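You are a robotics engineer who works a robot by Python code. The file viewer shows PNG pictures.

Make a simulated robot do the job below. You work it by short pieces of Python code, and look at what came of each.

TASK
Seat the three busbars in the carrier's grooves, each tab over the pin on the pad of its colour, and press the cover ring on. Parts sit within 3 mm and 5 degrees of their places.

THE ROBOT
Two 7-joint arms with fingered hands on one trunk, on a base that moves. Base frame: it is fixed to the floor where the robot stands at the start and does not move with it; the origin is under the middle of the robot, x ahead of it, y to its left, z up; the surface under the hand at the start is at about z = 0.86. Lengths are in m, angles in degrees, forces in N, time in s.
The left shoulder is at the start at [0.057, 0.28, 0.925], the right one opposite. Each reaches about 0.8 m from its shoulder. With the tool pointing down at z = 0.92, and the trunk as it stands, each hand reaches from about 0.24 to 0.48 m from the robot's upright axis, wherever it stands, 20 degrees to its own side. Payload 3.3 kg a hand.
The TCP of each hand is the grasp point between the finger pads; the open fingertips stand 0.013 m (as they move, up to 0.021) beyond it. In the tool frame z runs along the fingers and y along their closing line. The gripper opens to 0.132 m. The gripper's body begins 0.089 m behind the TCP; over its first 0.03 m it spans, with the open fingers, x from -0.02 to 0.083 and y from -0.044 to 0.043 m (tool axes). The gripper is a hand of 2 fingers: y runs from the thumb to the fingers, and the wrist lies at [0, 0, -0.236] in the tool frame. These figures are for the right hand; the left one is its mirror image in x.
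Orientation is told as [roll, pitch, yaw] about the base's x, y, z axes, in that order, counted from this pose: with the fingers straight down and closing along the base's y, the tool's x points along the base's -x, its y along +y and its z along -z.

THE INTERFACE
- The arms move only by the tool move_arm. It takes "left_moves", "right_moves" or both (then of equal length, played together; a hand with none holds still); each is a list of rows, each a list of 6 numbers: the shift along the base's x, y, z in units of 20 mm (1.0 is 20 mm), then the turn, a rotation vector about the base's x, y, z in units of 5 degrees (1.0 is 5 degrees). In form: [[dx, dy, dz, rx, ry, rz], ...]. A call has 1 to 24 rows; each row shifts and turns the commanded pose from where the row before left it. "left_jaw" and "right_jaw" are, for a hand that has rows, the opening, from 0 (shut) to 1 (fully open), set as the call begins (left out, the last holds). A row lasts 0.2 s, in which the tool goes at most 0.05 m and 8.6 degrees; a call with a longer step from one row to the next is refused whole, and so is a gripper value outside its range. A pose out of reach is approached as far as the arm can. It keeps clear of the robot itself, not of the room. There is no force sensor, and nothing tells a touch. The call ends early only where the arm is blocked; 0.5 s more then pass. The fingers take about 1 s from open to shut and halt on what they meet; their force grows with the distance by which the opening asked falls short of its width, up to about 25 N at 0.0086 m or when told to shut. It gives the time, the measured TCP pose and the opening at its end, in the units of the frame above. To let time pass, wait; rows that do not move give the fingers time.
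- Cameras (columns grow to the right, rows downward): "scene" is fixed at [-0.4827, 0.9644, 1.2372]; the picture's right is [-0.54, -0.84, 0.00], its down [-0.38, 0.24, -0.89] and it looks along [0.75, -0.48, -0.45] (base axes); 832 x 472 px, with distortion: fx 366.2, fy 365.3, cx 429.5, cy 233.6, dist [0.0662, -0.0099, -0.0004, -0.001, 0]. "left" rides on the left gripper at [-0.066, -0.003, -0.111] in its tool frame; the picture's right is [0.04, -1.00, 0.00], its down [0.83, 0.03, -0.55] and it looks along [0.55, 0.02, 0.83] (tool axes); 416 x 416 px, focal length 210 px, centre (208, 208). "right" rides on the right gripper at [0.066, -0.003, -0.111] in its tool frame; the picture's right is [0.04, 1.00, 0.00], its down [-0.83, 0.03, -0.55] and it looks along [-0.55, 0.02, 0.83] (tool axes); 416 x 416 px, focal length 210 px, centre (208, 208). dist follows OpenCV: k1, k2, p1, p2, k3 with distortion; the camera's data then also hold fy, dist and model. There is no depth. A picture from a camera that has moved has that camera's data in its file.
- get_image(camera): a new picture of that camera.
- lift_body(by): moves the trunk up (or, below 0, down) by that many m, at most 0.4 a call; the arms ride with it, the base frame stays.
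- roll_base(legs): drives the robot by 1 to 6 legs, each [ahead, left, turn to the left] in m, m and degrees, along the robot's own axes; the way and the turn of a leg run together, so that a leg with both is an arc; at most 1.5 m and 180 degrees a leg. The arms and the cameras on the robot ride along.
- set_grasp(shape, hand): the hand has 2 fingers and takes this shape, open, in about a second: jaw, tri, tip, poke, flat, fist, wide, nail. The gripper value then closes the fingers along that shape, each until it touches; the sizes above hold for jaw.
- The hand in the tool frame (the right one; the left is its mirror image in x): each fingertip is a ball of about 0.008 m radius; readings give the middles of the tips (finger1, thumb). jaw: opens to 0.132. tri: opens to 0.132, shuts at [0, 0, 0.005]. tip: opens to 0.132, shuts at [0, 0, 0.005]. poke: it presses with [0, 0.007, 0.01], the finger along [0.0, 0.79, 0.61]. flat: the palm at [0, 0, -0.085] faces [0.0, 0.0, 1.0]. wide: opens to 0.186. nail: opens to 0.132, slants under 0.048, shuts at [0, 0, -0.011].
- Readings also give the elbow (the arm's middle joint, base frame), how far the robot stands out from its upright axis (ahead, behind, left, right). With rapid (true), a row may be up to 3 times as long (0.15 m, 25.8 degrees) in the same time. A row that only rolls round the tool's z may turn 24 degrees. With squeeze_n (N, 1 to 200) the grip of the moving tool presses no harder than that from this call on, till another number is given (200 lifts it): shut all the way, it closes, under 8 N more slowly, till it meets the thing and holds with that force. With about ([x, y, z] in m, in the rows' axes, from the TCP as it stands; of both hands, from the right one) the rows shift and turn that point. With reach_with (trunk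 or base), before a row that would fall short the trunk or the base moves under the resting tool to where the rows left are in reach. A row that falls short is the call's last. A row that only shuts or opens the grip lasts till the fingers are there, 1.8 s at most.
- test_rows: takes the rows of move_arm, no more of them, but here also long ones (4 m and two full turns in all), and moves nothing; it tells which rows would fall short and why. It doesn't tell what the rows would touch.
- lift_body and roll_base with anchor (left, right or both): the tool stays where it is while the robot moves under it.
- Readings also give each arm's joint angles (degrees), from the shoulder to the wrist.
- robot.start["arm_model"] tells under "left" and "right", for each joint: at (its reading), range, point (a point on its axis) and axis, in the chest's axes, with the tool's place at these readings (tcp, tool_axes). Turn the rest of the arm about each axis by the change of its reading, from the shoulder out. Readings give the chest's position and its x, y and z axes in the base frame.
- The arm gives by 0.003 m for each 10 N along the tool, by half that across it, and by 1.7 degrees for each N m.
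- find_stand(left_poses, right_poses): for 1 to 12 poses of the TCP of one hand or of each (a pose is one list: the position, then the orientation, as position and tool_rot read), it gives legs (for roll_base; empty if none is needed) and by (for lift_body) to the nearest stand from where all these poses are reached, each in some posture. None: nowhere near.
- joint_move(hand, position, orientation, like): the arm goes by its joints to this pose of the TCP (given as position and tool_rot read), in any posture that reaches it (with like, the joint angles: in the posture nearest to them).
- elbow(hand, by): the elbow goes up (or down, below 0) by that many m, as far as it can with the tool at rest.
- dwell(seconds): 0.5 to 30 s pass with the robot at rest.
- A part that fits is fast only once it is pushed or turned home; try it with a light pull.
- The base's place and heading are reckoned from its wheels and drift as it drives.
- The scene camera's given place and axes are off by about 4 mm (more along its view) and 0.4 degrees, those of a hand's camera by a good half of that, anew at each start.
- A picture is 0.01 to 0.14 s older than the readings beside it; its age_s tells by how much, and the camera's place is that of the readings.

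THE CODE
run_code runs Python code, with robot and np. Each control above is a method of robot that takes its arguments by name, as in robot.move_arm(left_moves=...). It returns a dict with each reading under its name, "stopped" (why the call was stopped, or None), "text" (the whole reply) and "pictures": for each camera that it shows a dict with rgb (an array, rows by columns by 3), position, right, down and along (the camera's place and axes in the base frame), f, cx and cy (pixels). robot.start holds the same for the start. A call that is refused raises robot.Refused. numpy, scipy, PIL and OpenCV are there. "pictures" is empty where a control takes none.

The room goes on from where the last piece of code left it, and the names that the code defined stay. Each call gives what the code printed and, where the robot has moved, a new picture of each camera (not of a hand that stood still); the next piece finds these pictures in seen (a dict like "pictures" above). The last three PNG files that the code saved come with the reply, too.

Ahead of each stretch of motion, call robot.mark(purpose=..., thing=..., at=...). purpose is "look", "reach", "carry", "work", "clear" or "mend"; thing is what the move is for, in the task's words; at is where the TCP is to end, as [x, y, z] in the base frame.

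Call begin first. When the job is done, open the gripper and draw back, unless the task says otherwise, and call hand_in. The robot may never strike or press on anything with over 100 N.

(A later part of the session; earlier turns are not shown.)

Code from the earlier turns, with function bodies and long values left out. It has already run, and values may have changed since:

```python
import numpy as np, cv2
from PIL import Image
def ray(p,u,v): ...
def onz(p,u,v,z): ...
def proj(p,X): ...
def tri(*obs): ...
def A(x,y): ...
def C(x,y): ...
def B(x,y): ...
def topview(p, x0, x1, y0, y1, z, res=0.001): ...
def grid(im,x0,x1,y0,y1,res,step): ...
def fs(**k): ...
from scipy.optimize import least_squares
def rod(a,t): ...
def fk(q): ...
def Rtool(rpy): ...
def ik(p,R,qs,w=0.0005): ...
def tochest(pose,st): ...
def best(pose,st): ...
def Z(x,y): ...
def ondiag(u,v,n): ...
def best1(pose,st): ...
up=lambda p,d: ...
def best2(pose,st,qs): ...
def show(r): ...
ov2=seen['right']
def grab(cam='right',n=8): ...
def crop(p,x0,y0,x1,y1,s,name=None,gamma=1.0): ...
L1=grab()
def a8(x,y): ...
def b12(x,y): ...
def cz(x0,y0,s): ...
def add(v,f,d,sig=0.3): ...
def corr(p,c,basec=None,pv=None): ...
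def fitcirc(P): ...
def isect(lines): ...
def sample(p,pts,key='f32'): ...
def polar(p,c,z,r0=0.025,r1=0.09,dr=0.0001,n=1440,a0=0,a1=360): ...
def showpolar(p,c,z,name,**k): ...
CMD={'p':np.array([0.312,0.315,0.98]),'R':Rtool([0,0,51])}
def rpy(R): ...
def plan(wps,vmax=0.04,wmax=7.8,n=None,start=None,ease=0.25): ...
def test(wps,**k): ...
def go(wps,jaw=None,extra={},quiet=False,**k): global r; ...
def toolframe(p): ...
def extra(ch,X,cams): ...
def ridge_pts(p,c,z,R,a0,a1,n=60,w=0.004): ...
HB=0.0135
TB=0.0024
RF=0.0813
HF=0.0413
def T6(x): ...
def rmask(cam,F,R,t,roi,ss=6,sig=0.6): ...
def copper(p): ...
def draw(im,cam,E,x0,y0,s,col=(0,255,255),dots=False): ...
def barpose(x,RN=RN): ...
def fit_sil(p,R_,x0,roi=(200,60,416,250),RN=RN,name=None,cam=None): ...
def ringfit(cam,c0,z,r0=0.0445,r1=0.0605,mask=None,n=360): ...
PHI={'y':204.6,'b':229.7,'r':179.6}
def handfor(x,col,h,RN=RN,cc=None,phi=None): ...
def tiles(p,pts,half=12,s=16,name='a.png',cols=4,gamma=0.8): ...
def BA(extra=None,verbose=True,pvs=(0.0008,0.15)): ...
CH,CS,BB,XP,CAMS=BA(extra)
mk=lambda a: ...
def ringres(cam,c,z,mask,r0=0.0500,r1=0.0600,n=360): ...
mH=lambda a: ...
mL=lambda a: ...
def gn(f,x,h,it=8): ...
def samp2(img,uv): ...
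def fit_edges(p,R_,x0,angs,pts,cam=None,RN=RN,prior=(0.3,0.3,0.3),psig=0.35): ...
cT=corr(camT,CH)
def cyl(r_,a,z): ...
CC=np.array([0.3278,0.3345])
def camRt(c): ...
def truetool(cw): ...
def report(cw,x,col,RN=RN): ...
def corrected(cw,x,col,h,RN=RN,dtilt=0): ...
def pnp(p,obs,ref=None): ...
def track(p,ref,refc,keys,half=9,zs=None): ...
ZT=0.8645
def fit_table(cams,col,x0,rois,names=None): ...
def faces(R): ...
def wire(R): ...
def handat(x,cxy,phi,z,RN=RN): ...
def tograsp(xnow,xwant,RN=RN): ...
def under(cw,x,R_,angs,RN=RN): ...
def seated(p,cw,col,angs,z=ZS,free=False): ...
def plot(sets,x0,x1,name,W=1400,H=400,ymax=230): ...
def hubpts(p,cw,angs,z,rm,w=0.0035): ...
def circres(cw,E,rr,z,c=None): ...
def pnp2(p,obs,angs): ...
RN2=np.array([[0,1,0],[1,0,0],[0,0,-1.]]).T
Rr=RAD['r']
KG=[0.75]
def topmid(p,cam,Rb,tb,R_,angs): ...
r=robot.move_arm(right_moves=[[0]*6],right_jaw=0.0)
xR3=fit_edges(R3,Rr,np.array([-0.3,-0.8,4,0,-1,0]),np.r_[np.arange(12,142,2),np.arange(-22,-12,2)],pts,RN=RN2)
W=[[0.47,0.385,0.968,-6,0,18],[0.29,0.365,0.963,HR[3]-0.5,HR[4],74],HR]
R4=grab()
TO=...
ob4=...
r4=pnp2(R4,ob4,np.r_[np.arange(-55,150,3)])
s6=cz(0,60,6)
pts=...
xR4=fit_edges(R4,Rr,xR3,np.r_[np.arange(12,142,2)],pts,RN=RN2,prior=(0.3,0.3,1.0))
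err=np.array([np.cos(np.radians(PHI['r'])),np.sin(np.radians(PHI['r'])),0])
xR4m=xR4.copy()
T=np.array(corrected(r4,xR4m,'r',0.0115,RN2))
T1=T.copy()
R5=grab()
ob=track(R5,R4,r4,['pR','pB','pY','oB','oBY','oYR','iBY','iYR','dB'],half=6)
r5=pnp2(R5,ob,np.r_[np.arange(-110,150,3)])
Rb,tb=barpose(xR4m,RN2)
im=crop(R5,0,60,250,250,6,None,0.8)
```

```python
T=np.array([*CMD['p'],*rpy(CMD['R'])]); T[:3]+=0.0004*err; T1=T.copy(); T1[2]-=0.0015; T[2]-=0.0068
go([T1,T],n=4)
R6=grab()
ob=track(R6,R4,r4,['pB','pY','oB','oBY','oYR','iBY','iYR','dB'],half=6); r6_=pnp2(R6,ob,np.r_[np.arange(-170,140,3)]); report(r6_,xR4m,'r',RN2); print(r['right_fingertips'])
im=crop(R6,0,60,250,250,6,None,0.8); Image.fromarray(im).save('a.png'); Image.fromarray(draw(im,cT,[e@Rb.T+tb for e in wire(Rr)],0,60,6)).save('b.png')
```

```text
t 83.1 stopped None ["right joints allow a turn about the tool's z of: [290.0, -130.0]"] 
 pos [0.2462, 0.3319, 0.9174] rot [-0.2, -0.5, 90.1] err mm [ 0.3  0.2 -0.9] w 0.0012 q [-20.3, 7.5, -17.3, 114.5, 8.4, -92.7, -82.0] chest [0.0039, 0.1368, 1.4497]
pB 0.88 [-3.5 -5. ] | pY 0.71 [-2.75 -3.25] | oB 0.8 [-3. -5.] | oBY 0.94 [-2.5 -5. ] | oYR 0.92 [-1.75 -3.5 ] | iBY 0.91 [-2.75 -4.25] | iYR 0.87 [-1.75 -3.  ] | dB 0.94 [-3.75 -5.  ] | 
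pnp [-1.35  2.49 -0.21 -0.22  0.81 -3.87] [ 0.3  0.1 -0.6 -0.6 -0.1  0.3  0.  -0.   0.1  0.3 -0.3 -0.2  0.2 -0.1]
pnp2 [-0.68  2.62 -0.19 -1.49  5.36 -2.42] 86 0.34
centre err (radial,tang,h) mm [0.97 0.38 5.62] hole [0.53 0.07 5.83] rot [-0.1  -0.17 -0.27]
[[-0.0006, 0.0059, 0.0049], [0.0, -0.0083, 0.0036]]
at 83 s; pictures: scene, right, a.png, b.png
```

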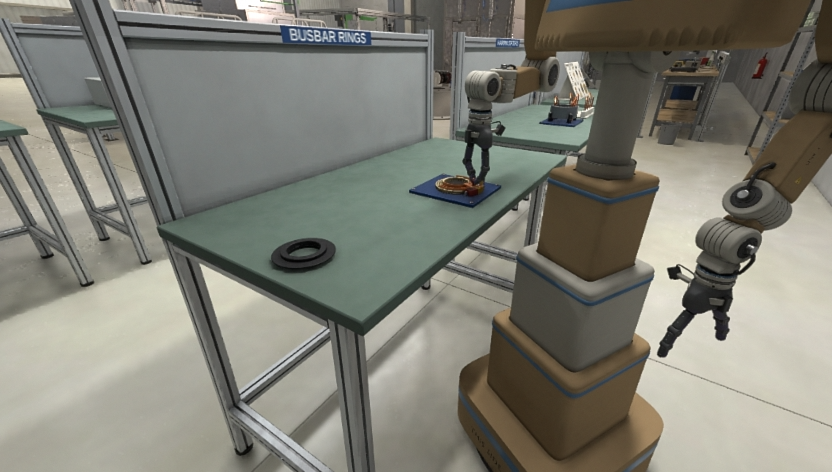

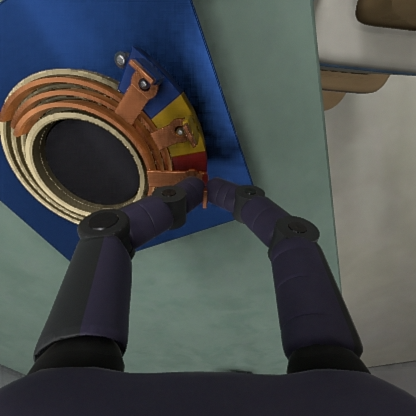

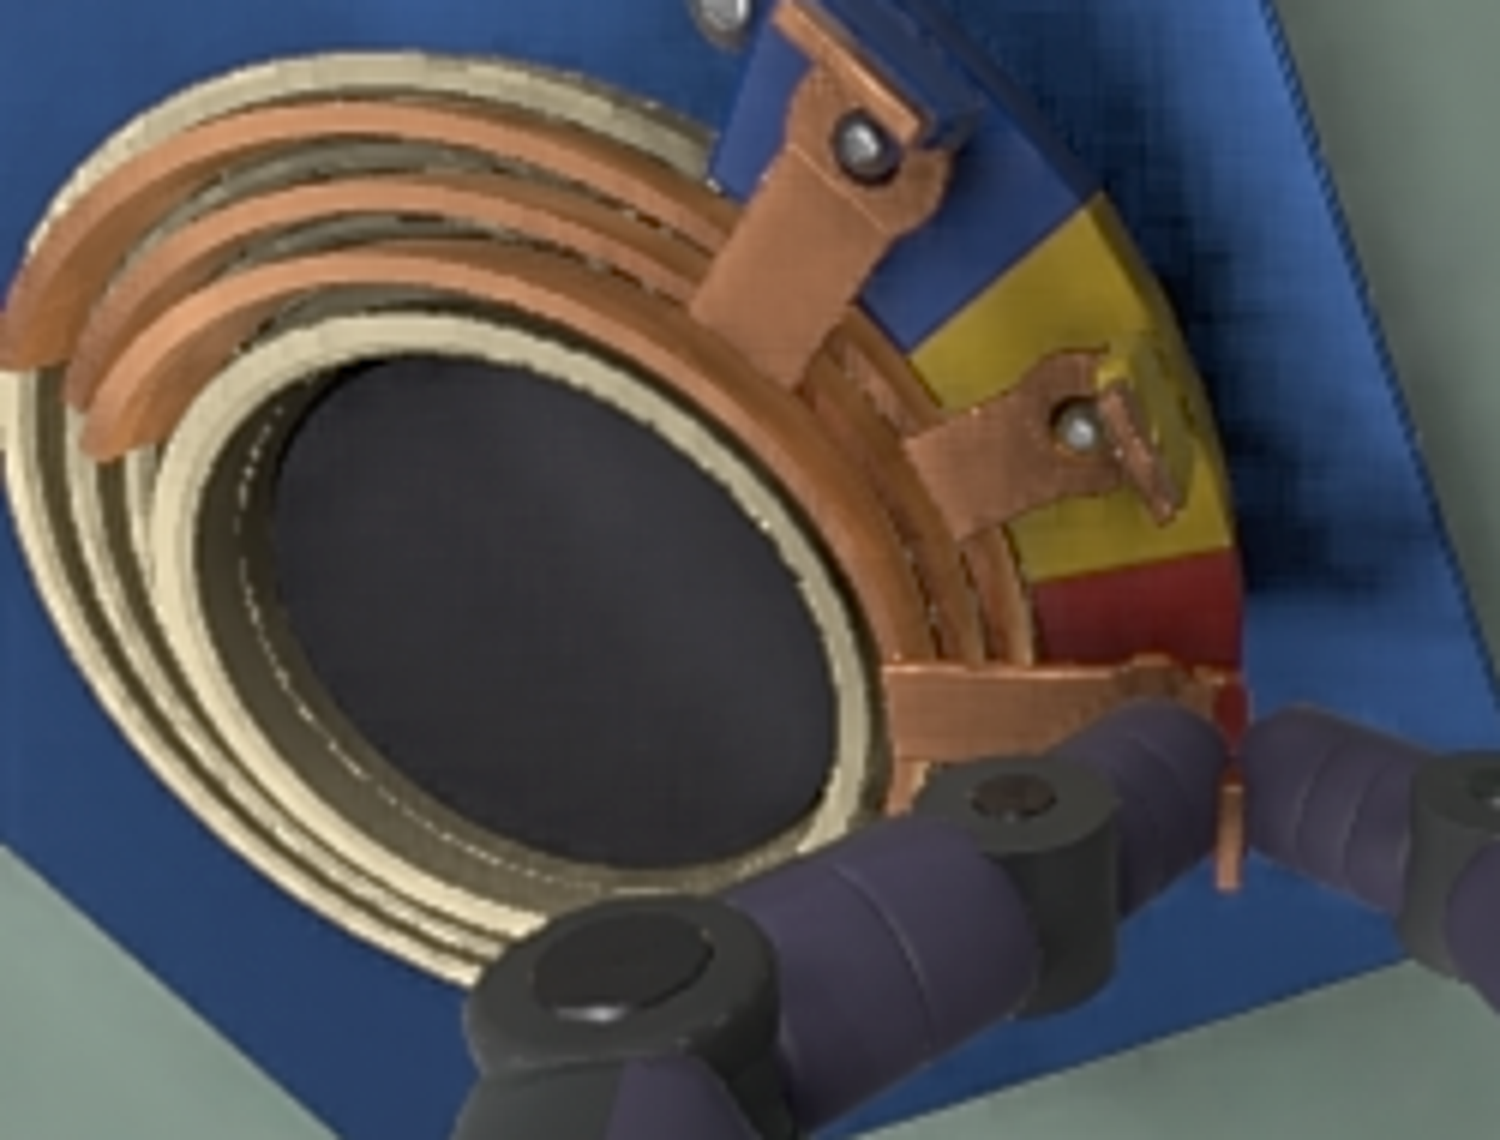

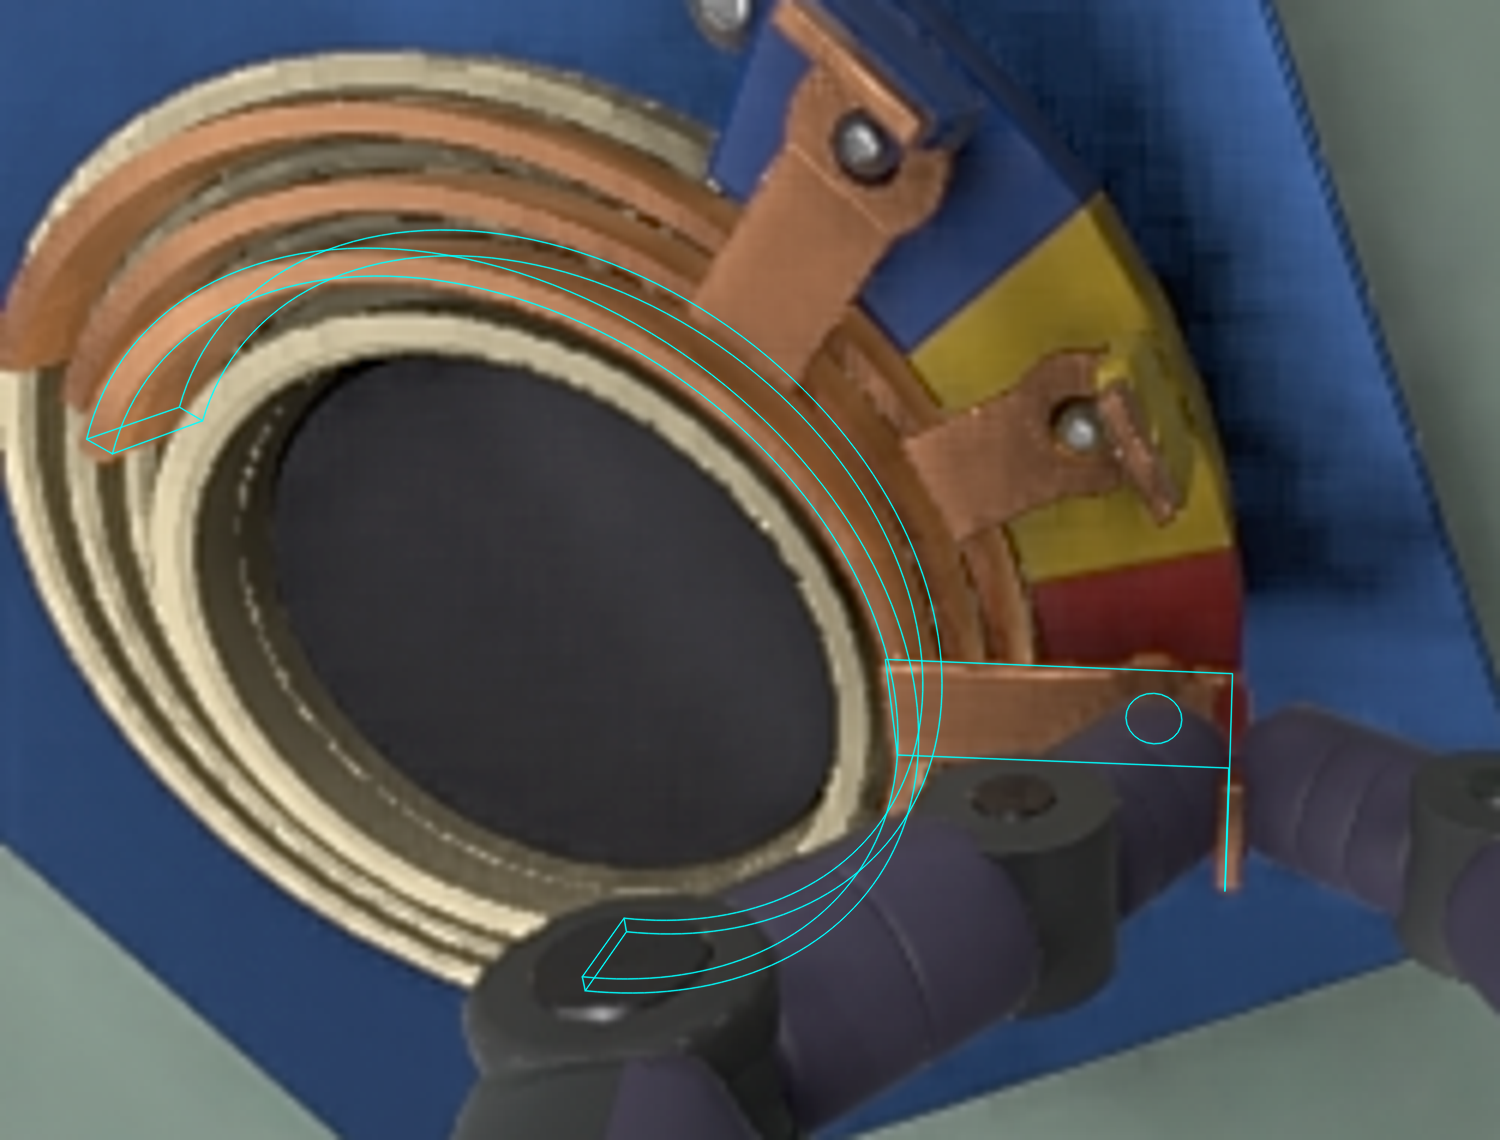

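```python
def track(p,ref,refc,keys,half=6,c0=None):
    c0=c0 or corr(p,CH); out={}; M=8
    for k in keys:
        X=XP[k]; u0=proj(c0,X)[0]
        if not(half<u0[0]<416-half and half<u0[1]<416-half): continue
        g=np.arange(-half,half+.01,0.25); uu,vv=np.meshgrid(u0[0]+g,u0[1]+g)
        d=((uu-208)/c0['f'])[...,None]*c0['right']+((vv-208)/c0['f'])[...,None]*c0['down']+c0['along']; Pw=c0['position']+d*((X[2]-c0['position'][2])/d[...,2])[...,None]
        tpl=sample(refc,Pw); G=np.arange(-half-M,half+M+.01,0.25); uu,vv=np.meshgrid(u0[0]+G,u0[1]+G)
        big=samp2(p['f32'],np.stack([uu,vv],-1)); m=cv2.matchTemplate(big,tpl,cv2.TM_CCOEFF_NORMED); _,sc_,_,loc=cv2.minMaxLoc(m)
        if sc_>0.8: out[k]=u0+np.array(loc)*0.25-M
        print(k,round(sc_,2),np.array(loc)*0.25-M,end=' | ')
    print(); return out
ob=track(R6,R4,r4,['pB','oB','oBY','oYR','iBY','iYR','dB']); r6_=pnp2(R6,ob,np.r_[np.arange(-170,100,3)])
pts=[(cyl(Rr,145,HB),s6(94,455)),(np.array([Rr-TB/2,0.006,HB+0.002]),s6(885,664)),(np.array([RF,-0.006,HF]),s6(1227,889))]
xR6=fit_edges(R6,Rr,xR4,np.r_[np.arange(60,142,2)],pts,RN=RN2,prior=(1,1,3.0)); print(xR6); report(r6_,xR6,'r',RN2); under(r6_,xR6,Rr,[-95,-50,-25,0,25,50,90,120,145],RN2)
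SC14=grab('scene'); crop(SC14,420,155,510,205,15,'c.png');
```

```text
pB 0.88 [-3.5 -5. ] | oB 0.88 [-4.   -6.25] | oBY 0.94 [-2.5 -5. ] | oYR 0.92 [-1.75 -3.5 ] | iBY 0.91 [-2.75 -4.25] | iYR 0.87 [-1.75 -3.  ] | dB 0.95 [-3.75 -5.25] | 
pnp [-1.35  2.56 -0.82  0.56  0.31 -4.31] [ 0.1 -0.1  0.1  0.1 -0.1  0.1  0.1  0.  -0.   0.2 -0.3 -0.2 -0.1 -0.2]
pnp2 [-1.12  2.73 -0.84 -0.71  1.88 -4.18] 83 0.23
n 37 thick 0.0024000000000000002 rms px 0.18400984797170908 pts [-0.4  0.1 -0.2 -0.5 -0.   0.4] sd [0.34 0.17 0.32 1.16 0.37 0.32]
[-0.9787  0.2749  4.6479  0.8487  0.1363  0.2783]
centre err (radial,tang,h) mm [0.63 0.14 5.87] hole [0.33 0.08 5.3 ] rot [0.58 0.45 0.06]
-95 r 43.61 z 881.96 | -50 r 44.09 z 881.81 | -25 r 44.31 z 881.87 | 0 r 44.42 z 882.03 | 25 r 44.43 z 882.24 | 50 r 44.31 z 882.49 | 90 r 43.94 z 882.81 | 120 r 43.61 z 882.92 | 145 r 43.37 z 882.90 |
at 83 s; pictures: c.png
```

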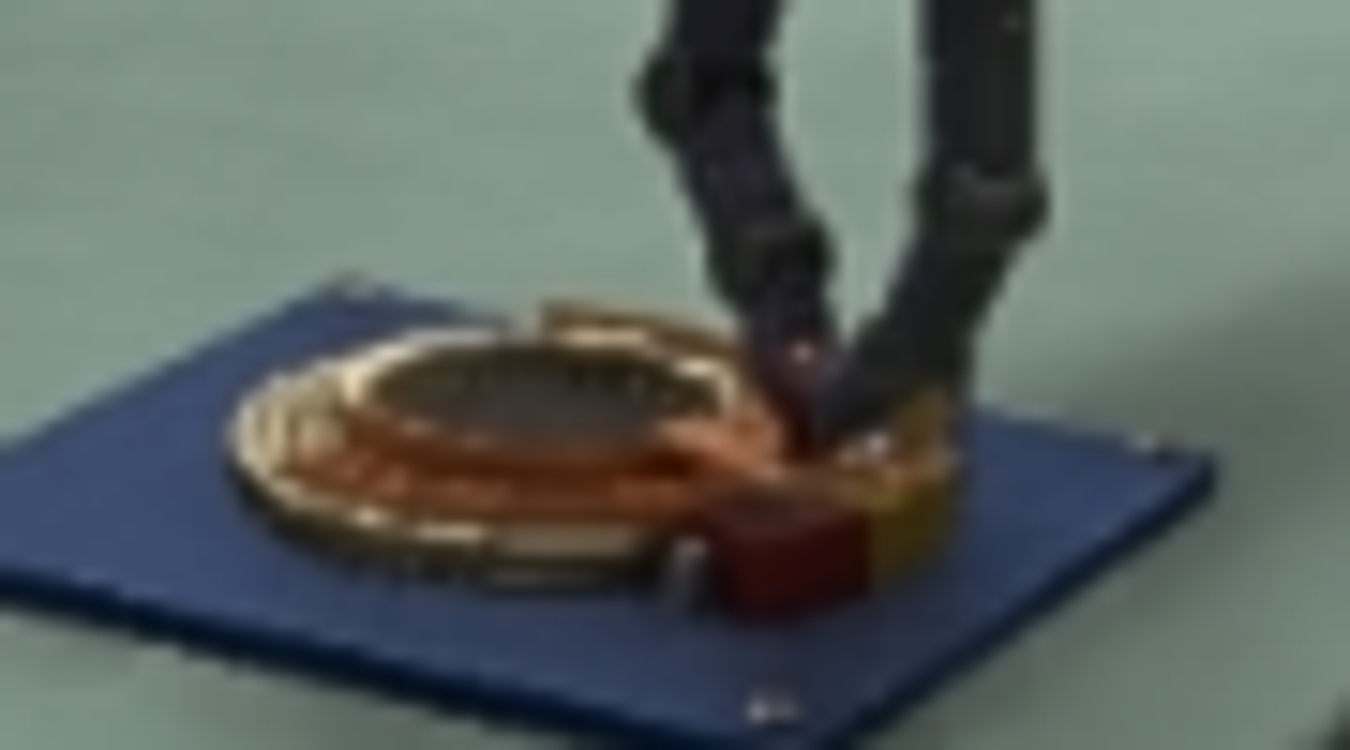

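```python
T=np.array([*CMD['p'],*rpy(CMD['R'])]); T[:3]-=0.00045*err; T1=T.copy(); T1[2]-=0.0006; T[2]-=0.0048
go([T1,T],n=5)
R7=grab()
ob=track(R7,R6,r6_,['pB','oB','oBY','oYR','iBY','iYR','dB']); r7=pnp2(R7,ob,np.r_[np.arange(-170,100,3)]); report(r7,xR6,'r',RN2); print(r['right_fingertips'])
Rb,tb=barpose(xR6,RN2)
im=crop(R7,0,60,250,250,6,None,0.8); Image.fromarray(im).save('a.png'); Image.fromarray(draw(im,cT,[e@Rb.T+tb for e in wire(Rr)],0,60,6)).save('b.png')
SC15=grab('scene'); crop(SC15,420,155,510,205,15,'c.png');
```

```text
t 84.4 stopped None ["right joints allow a turn about the tool's z of: [290.0, -140.0]"] 
 pos [0.2449, 0.3319, 0.9127] rot [-0.2, -0.5, 90.1] err mm [-1.5  0.2 -0.8] w 0.0012 q [-20.2, 7.1, -16.9, 113.2, 8.3, -91.5, -82.4] chest [0.0039, 0.1368, 1.4497]
pB 0.96 [-0.75 -4.5 ] | oB 0.82 [-0.75 -4.75] | oBY 1.0 [ 0.   -4.25] | oYR 0.99 [ 0.75 -2.5 ] | iBY 0.99 [-0.5  -3.25] | iYR 0.91 [ 0.  -2.5] | dB 0.98 [-1.25 -4.75] | 
pnp [ 0.17  2.15 -1.01 -0.06 -0.01 -1.62] [ 0.1  0.2 -0.2 -0.6  0.   0.2 -0.3 -0.1  0.1 -0.1 -0.   0.1  0.1  0. ]
pnp2 [ 0.17  2.46 -1.   -2.01  0.16 -3.33] 82 0.28
centre err (radial,tang,h) mm [ 0.23 -0.43  0.63] hole [-0.07 -0.45  0.09] rot [0.54 0.42 0.09]
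[[-0.0006, 0.0059, 0.0049], [0.0, -0.0083, 0.0036]]
at 84 s; pictures: scene, right, a.png, b.png, c.png
```

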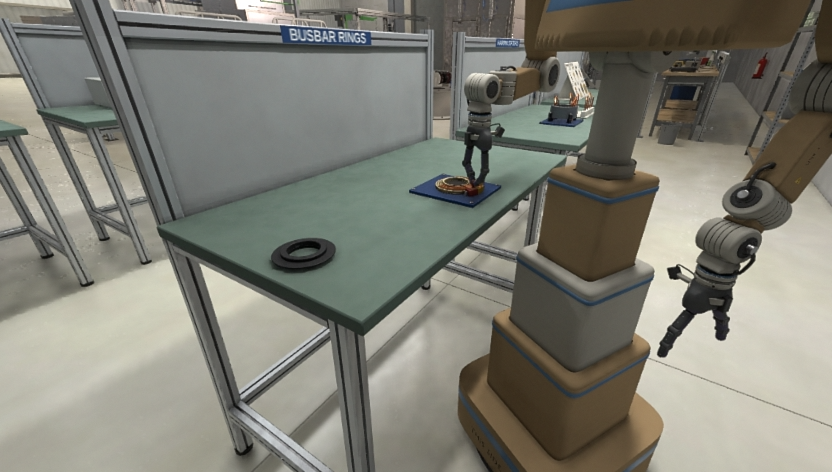

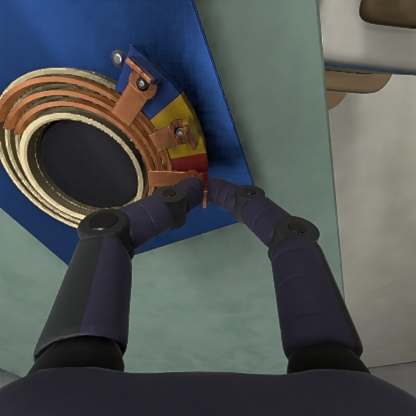

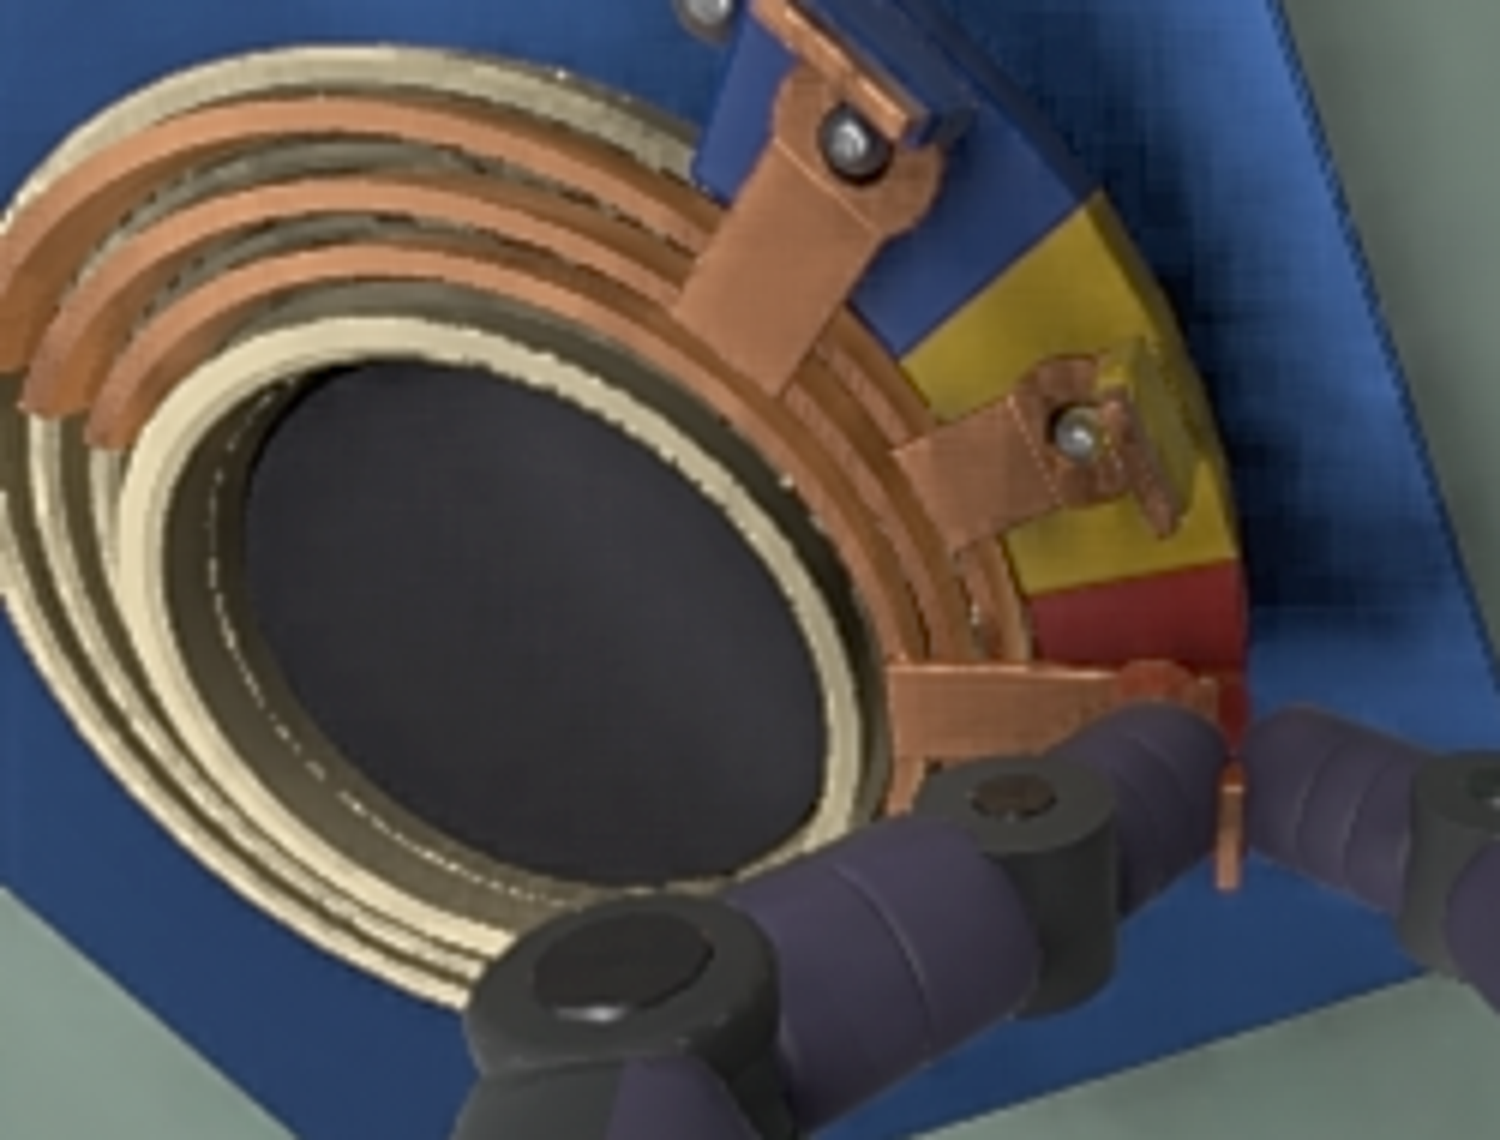

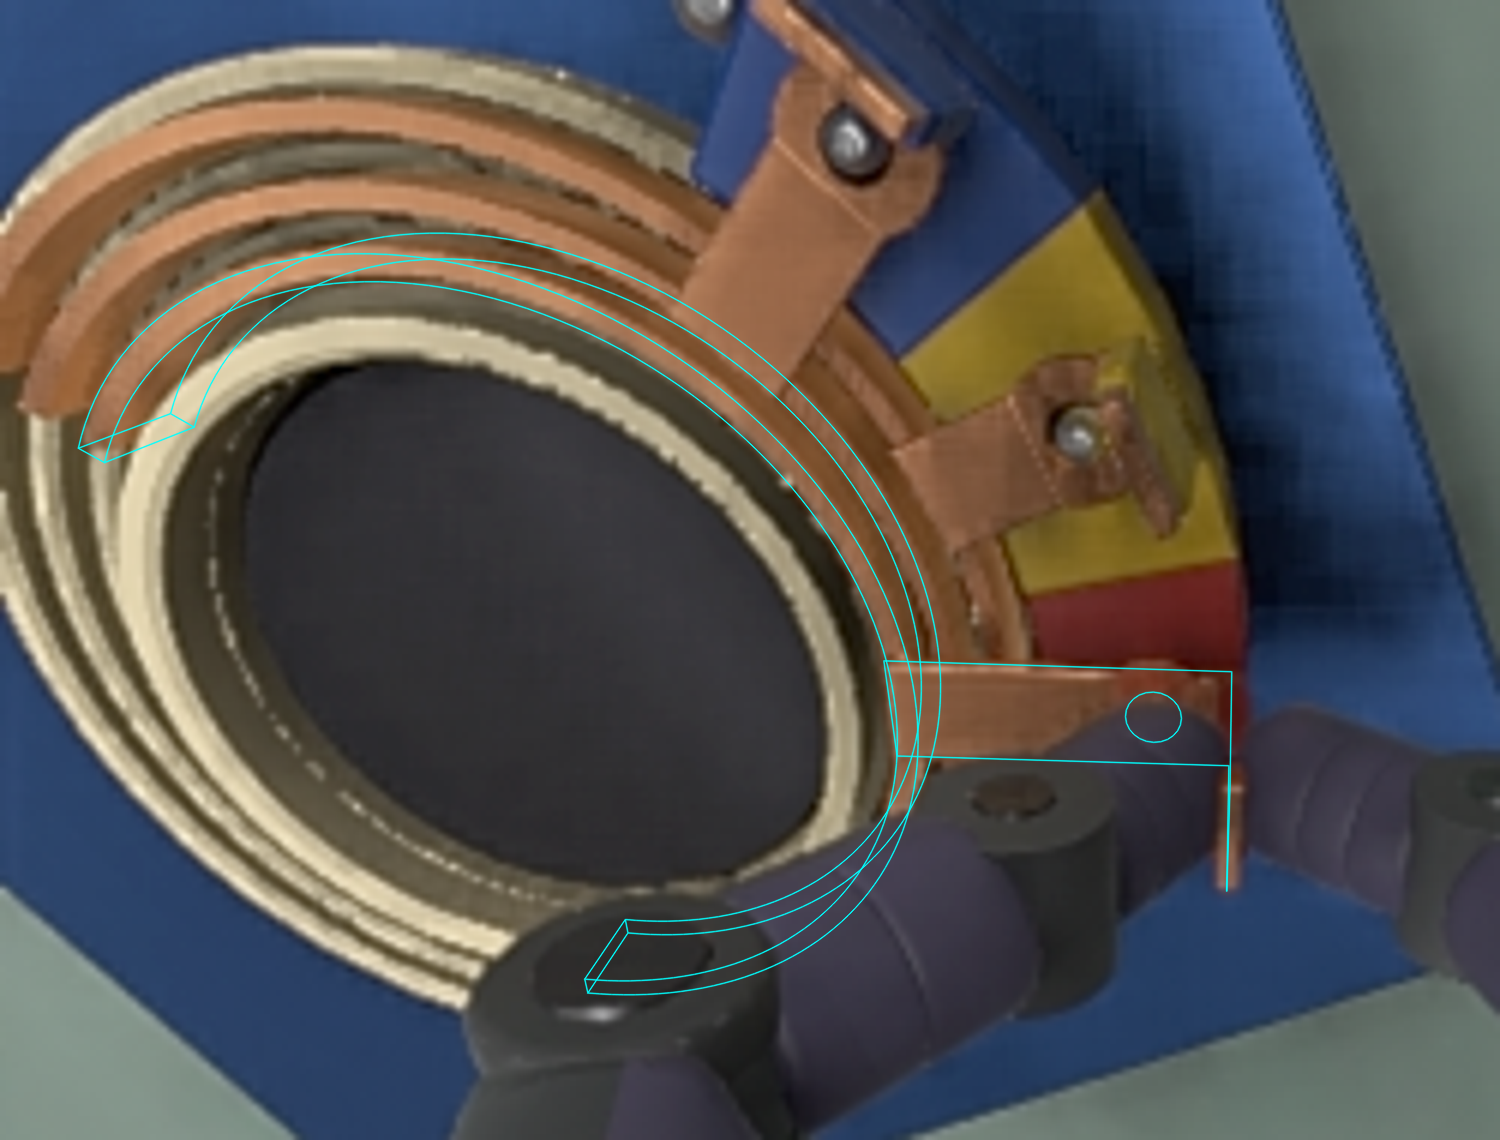

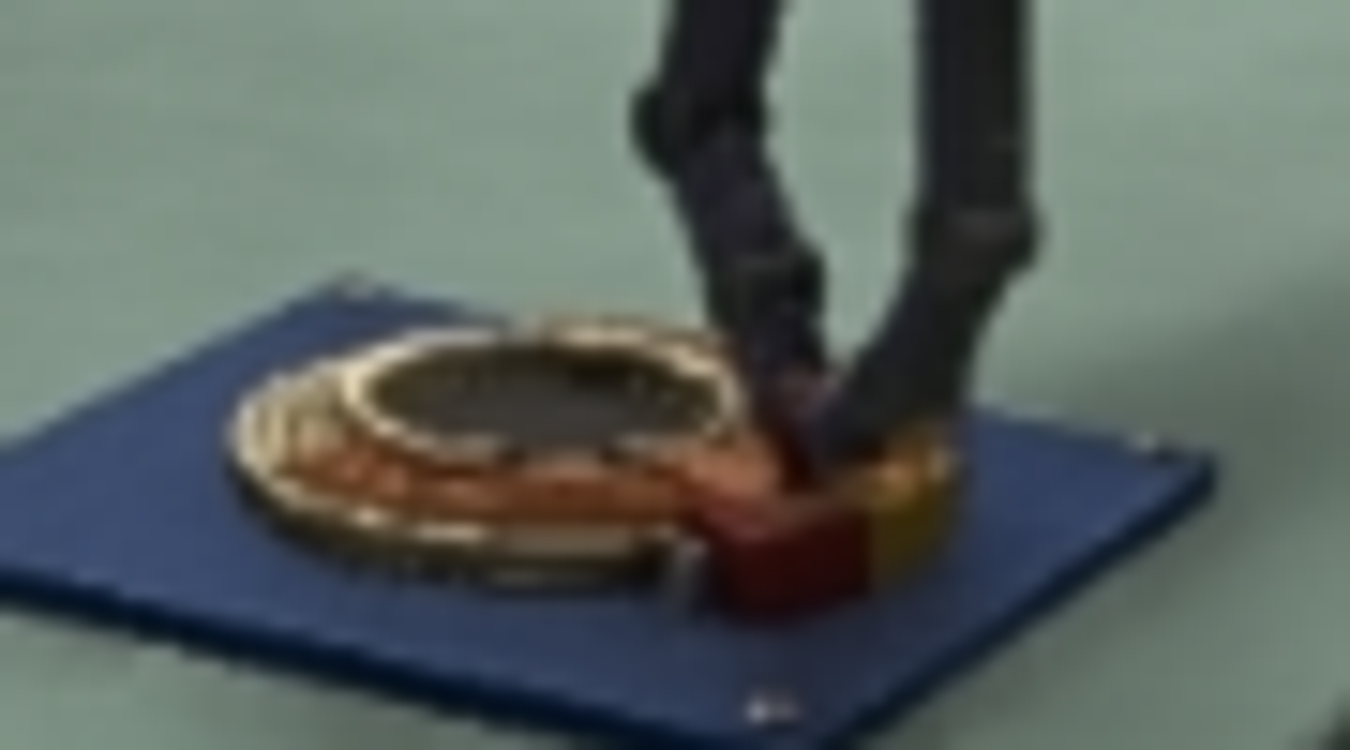

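```python
SC15=grab('scene',16)
crop(SC15,265,230,345,282,17,'a.png',0.55); crop(ov2,138,162,180,202,28,'b.png',0.55); crop(L1,380,290,416,340,24,'c.png',0.55);
```

```text
at 84 s; pictures: a.png, b.png, c.png
```

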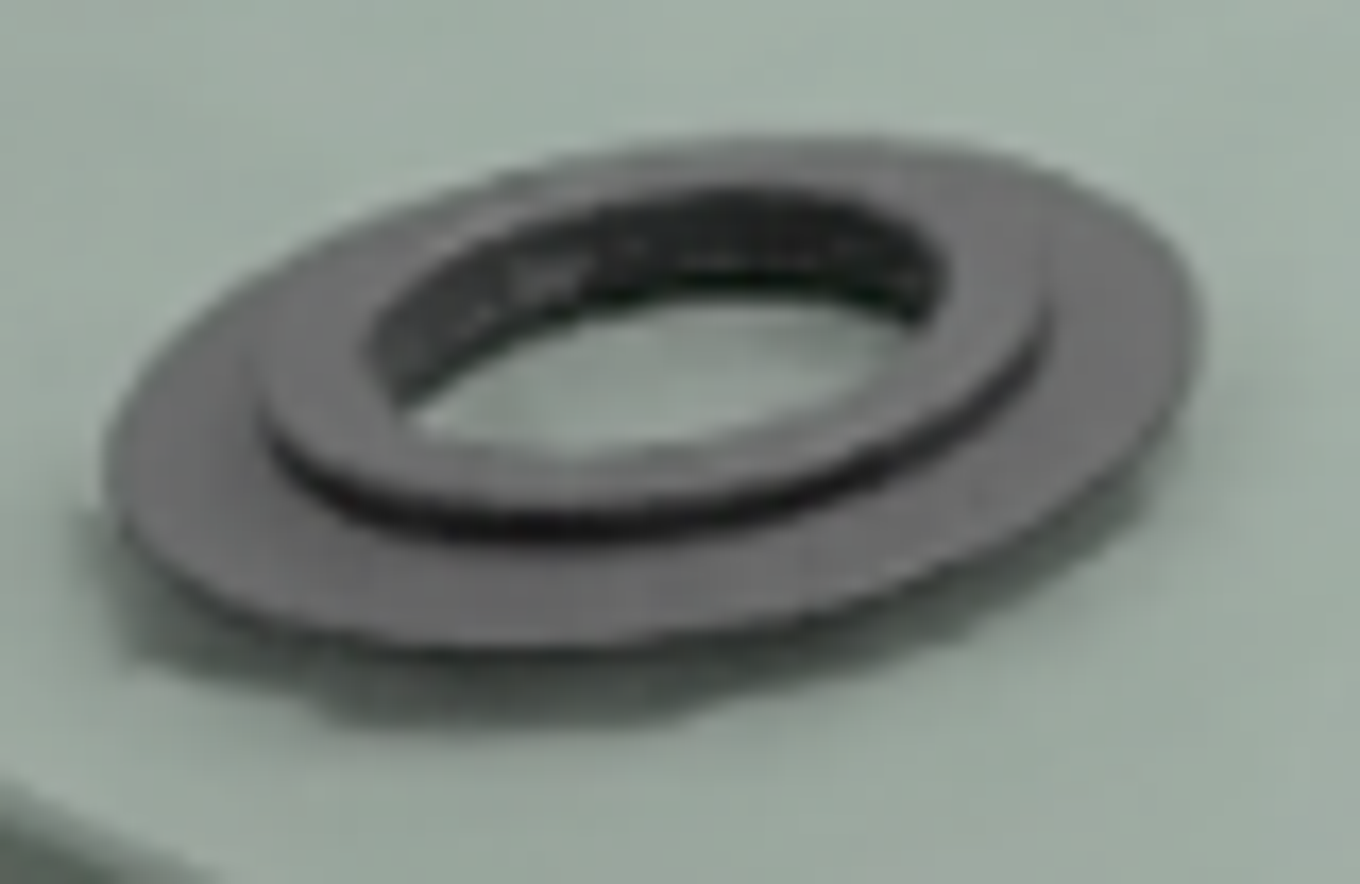

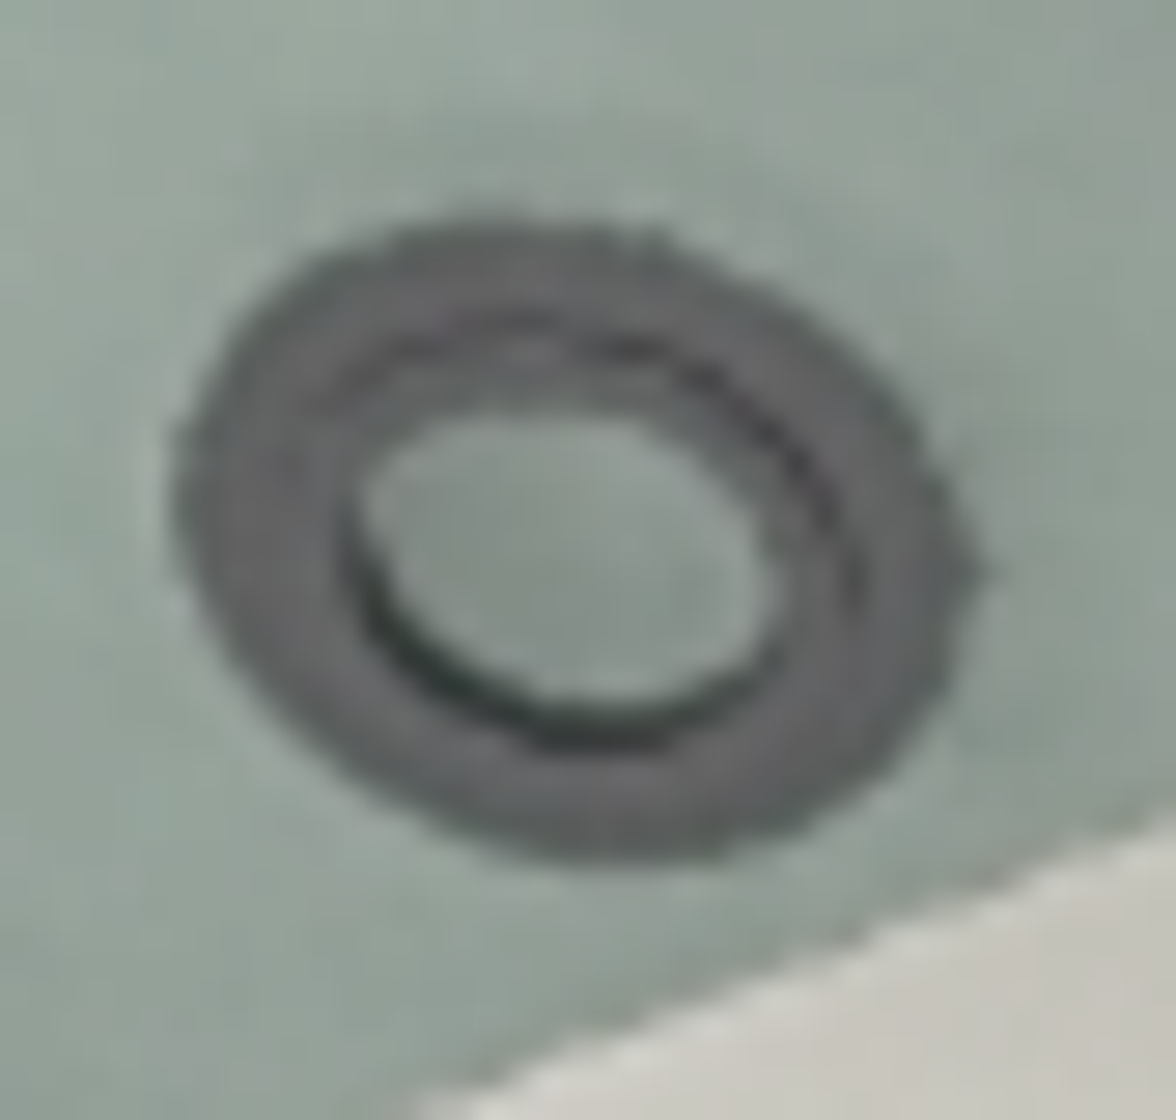

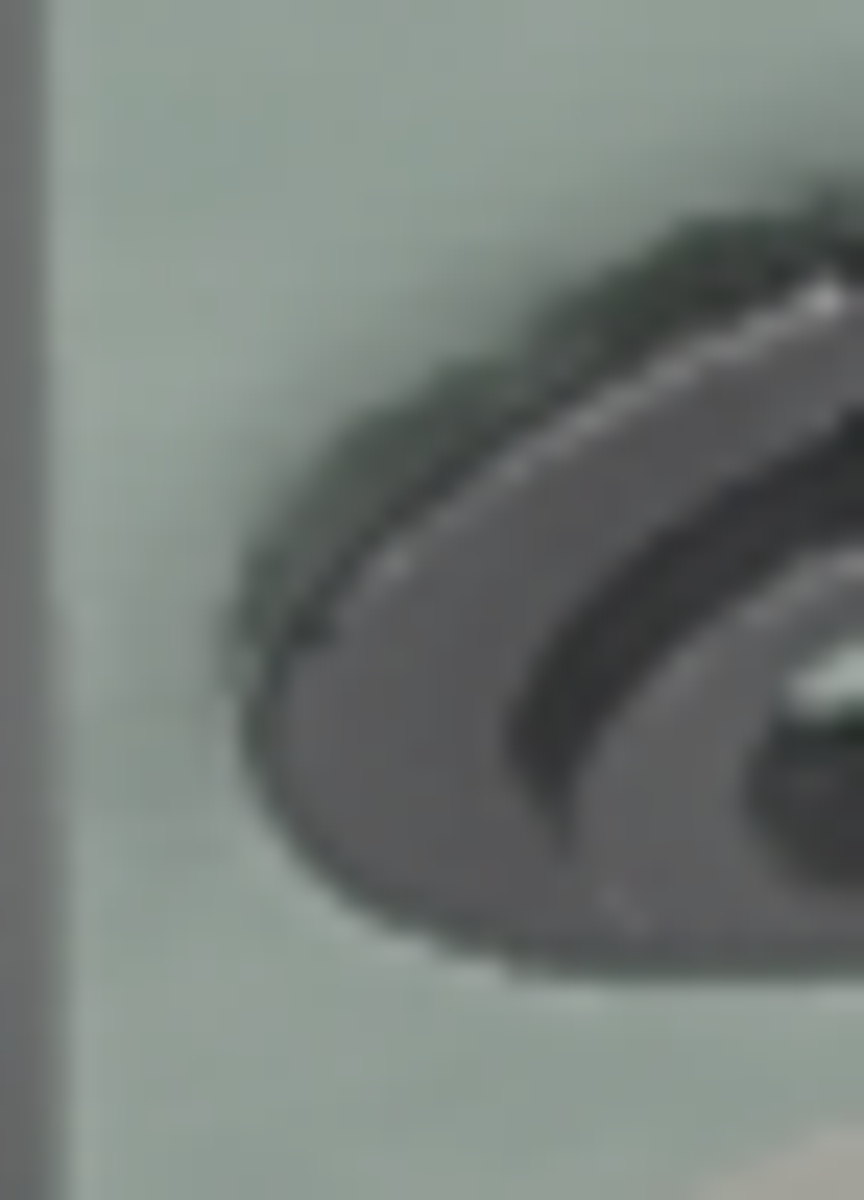

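```python
sA=cz(265,230,17); oA=cz(138,162,28); lA=cz(380,290,24); scC=corr(SC15,CS)
CIR={'fl':[(scC,[sA(*e) for e in [(103,470),(200,320),(400,205),(600,152),(830,130),(1050,162),(1203,310),(1100,470),(850,590),(550,645),(300,620),(150,545)]]),
           (CAMS['ov2'],[oA(*e) for e in [(170,490),(260,700),(430,830),(640,872),(850,800),(970,600),(900,400),(740,275),(280,295)]]),
           (CAMS['L1'],[lA(*e) for e in [(820,290),(600,410),(400,555),(255,730),(330,890),(500,970)]])],
     'ct':[(scC,[sA(*e) for e in [(262,395),(350,475),(550,512),(800,478),(1000,372),(1046,300)]]),(CAMS['L1'],[lA(*e) for e in [(860,545),(720,625),(600,735),(572,820)]])],
     'cb':[(scC,[sA(*e) for e in [(285,470),(400,535),(560,548),(800,515),(1000,410)]]),(CAMS['L1'],[lA(*e) for e in [(860,410),(680,510),(560,620),(505,730)]])],
     'it':[(scC,[sA(*e) for e in [(366,350),(450,262),(600,203),(750,185),(900,213),(948,275),(880,370),(750,425),(570,455),(430,428)]]),(CAMS['ov2'],[oA(*e) for e in [(340,540),(400,670),(600,757),(740,705),(560,410),(690,460)]]),(CAMS['L1'],[lA(*e) for e in [(860,640),(785,690),(748,790),(800,885)]])],
     'ib':[(scC,[sA(*e) for e in [(420,405),(550,330),(740,295),(900,320)]]),(CAMS['ov2'],[oA(*e) for e in [(390,590),(480,675),(610,705),(720,675)]])]}
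def covres(x):
    c=x[:2]*1e-3; P=dict(fl=(x[2],x[3]),ct=(x[4],x[5]),cb=(x[4],x[3]),it=(x[6],x[5]),ib=(x[6],x[7])); out=[]
    a=np.radians(np.arange(0,360,1.))
    for k,vs in CIR.items():
        rr,z=np.array(P[k])*1e-3
        for cam,es in vs:
            q=proj(cam,np.stack([c[0]+rr*np.cos(a),c[1]+rr*np.sin(a),np.full(360,z)],1)); t=np.roll(q,-1,0)-np.roll(q,1,0); t/=np.linalg.norm(t,axis=1)[:,None]
            for e in es:
                d=np.array(e)-q; i=np.argmin((d**2).sum(1)); out.append(d[i,0]*t[i,1]-d[i,1]*t[i,0])
    return np.array(out)
s=least_squares(covres,[185,830,61,875,43,882,31,865]); print(s.x,s.fun.std()); COV=s.x
u=0.903*COV[0]+0.429*COV[1]; print('u',u,'v',-0.429*COV[0]+0.903*COV[1])
print(onz(scC,362,322,ZT),onz(scC,157,226,ZT),onz(CAMS['ov2'],216,176,ZT),onz(CAMS['ov2'],130,5,ZT))
print('legs',onz(scC,356,470,0.0),onz(scC,243,453,0.0),onz(CAMS['ov2'],200,112,0.0))
```

```text
[178.7809 818.2734  59.3834 877.4631  41.9734 884.9176  31.3005 872.4142] 1.1946344609428565
u 512.4784317792036 v 662.2038426172188
[-0.0608  0.8049  0.8645] [0.5032 1.0523 0.8645] [-0.0785  0.7989  0.8645] [0.1622 0.27   0.8645]
legs [0.264  0.7483 0.    ] [0.5301 1.0389 0.    ] [0.0156 0.8015 0.    ]
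at 84 s; pictures: none, as the robot has not moved
```

```python
tv=np.array([-0.429,0.903])
for d in (0.27,0.30):
  for zc in (1.45,1.40):
    st2=(0.004+tv[0]*d,0.137+tv[1]*d,87.7,zc); print(d,zc)
    for nm,pose,qs in [('pick',[0.182,0.822,0.879,0,0,25],[30,5,10,50,20,-80,-50]),('pre',[0.182,0.822,0.95,0,0,25],[30,5,10,50,20,-80,-50]),('hover',[0.328,0.3345,0.94,0,0,25],[-30,50,-60,115,40,-50,30]),('hover',[0.328,0.3345,0.94,0,0,25],[-30,20,40,115,0,-90,60]),('place',[0.328,0.3345,0.89,0,0,25],[-30,50,-60,115,40,-50,30]),('place',[0.328,0.3345,0.89,0,0,25],[-30,20,40,115,0,-90,60])]:
        q,e=ik(*tochest(pose,st2),np.array(qs,float)); print('  ',nm,round(e,4),np.round(q),np.round(fk(q)[2][3],2))
p0=CMD['p']; pre=np.array([0.182,0.822])-tv*0.29
W=[[p0[0]+0.001,p0[1]+0.002,0.948,0,0,89],[0.275,0.44,0.965,0,0,55],[*pre,0.955,0,0,25]]; print(pre); test(W)
```

```text
0.27 1.45
   pick 0.0 [ 37.   5.  -8.  33. -23. -68.  -3.] [ 0.22 -0.3  -0.21]
   pre 0.0 [ 29.   1.   2.  61. -16. -91. -13.] [ 0.19 -0.29 -0.24]
   hover 0.0 [-16.  87. -88. 122.  17. -34.  53.] [ 0.01 -0.57 -0.04]
   hover 0.0 [-62.  15.  42. 120. -68. -43.  20.] [-0.22 -0.38 -0.15]
   place 0.0 [-15.  78. -85. 111.  12. -32.  55.] [-0.   -0.56 -0.08]
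   place 0.0 [-53.   7.  43. 107. -61. -47.   0.] [-0.2  -0.34 -0.19]
0.27 1.4
   pick 0.0 [ 32.   4.  -0.  52. -31. -84.   1.] [ 0.2  -0.3  -0.23]
   pre 0.0 [  30.    1.   -9.   71.   25. -102.  -44.] [ 0.19 -0.28 -0.24]
   hover 0.0 [-17.  96. -92. 132.  22. -34.  50.] [ 0.02 -0.57  0.  ]
   hover 0.0 [ -31.  -18.   56.  131.   59. -109. -141.] [-0.11 -0.21 -0.25]
   place 0.0 [-16.  87. -88. 122.  17. -34.  53.] [ 0.01 -0.57 -0.04]
   place 0.0 [-62.  15.  42. 120. -68. -43.  20.] [-0.22 -0.38 -0.15]
0.3 1.45
   pick 0.0 [ 29.   7.  -5.  47. -32. -73.   4.] [ 0.18 -0.32 -0.24]
   pre 0.0 [ 23.   0.  -2.  72.  13. -95. -38.] [ 0.16 -0.28 -0.26]
   hover 0.0 [-19.  87. -92. 119.  24. -30.  50.] [ 0.   -0.57 -0.04]
   hover 0.0 [-63.  10.  48. 116. -69. -40.  12.] [-0.22 -0.35 -0.15]
   place 0.0 [-18.  78. -88. 108.  19. -28.  53.] [-0.01 -0.56 -0.08]
   place 0.0 [-54.   4.  49. 104. -62. -44.  -7.] [-0.2  -0.32 -0.19]
0.3 1.4
   pick 0.0 [ 24.   2.   5.  65. -25. -89.  -7.] [ 0.16 -0.3  -0.25]
   pre 0.0 [  24.    3.   -7.   81.   22. -105.  -43.] [ 0.16 -0.29 -0.25]
   hover 0.0 [-21.  95. -96. 129.  31. -29.  46.] [ 0.01 -0.57  0.  ]
   hover 0.0 [ -23.  -19.   72.  128.   52. -111. -150.] [-0.09 -0.21 -0.26]
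   place 0.0 [-19.  87. -92. 119.  24. -30.  50.] [ 0.   -0.57 -0.04]
   place 0.0 [-63.  10.  48. 116. -69. -40.  12.] [-0.22 -0.35 -0.15]
[0.3064 0.5601]
13 rows; max step 30.2776136496134 mm 7.256684309246647 deg | every row is in reach
right fingertips at the last pose, as now bent (base frame): [[0.304, 0.566, 0.949], [0.31, 0.553, 0.951]]
at 84 s; pictures: scene
```

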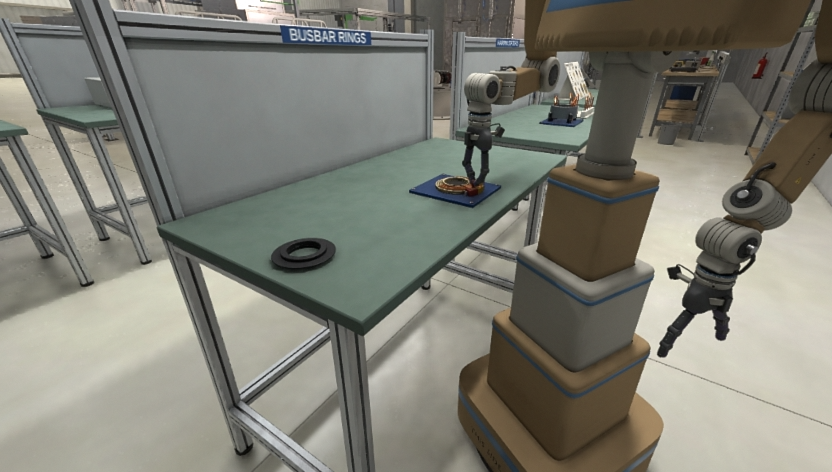

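```python
robot.mark(purpose="clear",thing="red busbar",at=[float(p0[0]),float(p0[1]),0.948])
r=robot.move_arm(right_moves=[[0]*6],right_jaw=0.25); print(r['right_gripper_width'],r['clock'])
R8=grab(n=8); crop(R8,0,40,250,250,6,'a.png',0.8)
ob=track(R8,R7,r7,['pB','oB','oBY','oYR','iBY','iYR','dB']); r8=pnp2(R8,ob,np.r_[np.arange(-170,90,3)])
robot.mark(purpose="reach",thing="cover ring",at=[0.182,0.822,0.88])
go(W,jaw=1.0,n=15)
SC16=grab('scene',12); crop(SC16,400,150,510,212,12,'b.png')
if not r['stopped']:
    r=robot.roll_base(legs=[[0.257,0.135,0]]); show(r); print([l for l in r['text'].split('\n') if not l.startswith(('left_','right_'))])
    C1=grab(); crop(C1,90,50,330,250,6,'c.png',0.6)
```

```text
0.0343 85.5
pB 0.97 [-1.25 -4.75] | oB 0.9 [-1.5  -5.75] | oBY 1.0 [-0.25 -4.5 ] | oYR 0.89 [-0.25 -3.25] | iBY 0.99 [-1.  -3.5] | iYR 0.95 [-0.25 -2.25] | dB 0.97 [-1.75 -5.25] | 
pnp [ 0.04  2.24 -1.01  0.51  0.91 -0.99] [ 0.1  0.  -0.1 -0.1 -0.2  0.1  0.3  0.4  0.1 -0.1 -0.2 -0.5  0.   0.1]
pnp2 [ 0.26  2.56 -1.18 -1.63  2.28 -2.24] 80 0.39
t 89.4 stopped None ["right joints allow a turn about the tool's z of: [260.0, -290.0]"] 
 pos [0.3063, 0.5614, 0.9541] rot [-0.1, -0.1, 25.3] err mm [-0.1  1.3 -0.9] w 0.1322 q [24.9, 0.0, -5.0, 69.9, 22.7, -94.8, -45.7] chest [0.0043, 0.1386, 1.4502]
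stopped : None
clock : 92.2
right_position : [0.1812, 0.8239, 0.9548]
right_tool_rot : [-0.1, -0.1, 25.2]
right_gripper_width : 0.1322
right_joint angles : [24.8, 0.0, -5.0, 70.0, 22.8, -94.9, -45.7]
right_elbow : [0.164, 0.5545, 1.199]
robot x, y, heading : [-0.1185, 0.4003, 87.4]
chest position : [-0.1226, 0.4031, 1.4492]
trunk travel left (down, up) : [-0.732, 0.029]
['clock: 92.2', 'trunk travel left (down, up): [-0.732, 0.029]', 'robot x, y, heading: [-0.1185, 0.4003, 87.4]', 'stands out: [0.514, 0.31, 0.364, 0.332]', 'chest position: [-0.1226, 0.4031, 1.4492]', 'chest axes: [[0.0418, 0.9991, -0.0022], [-0.9991, 0.0418, -0.0004], [-0.0003, 0.0022, 1.0]]']
at 92 s; pictures: scene, right, left, a.png, b.png, c.png
```

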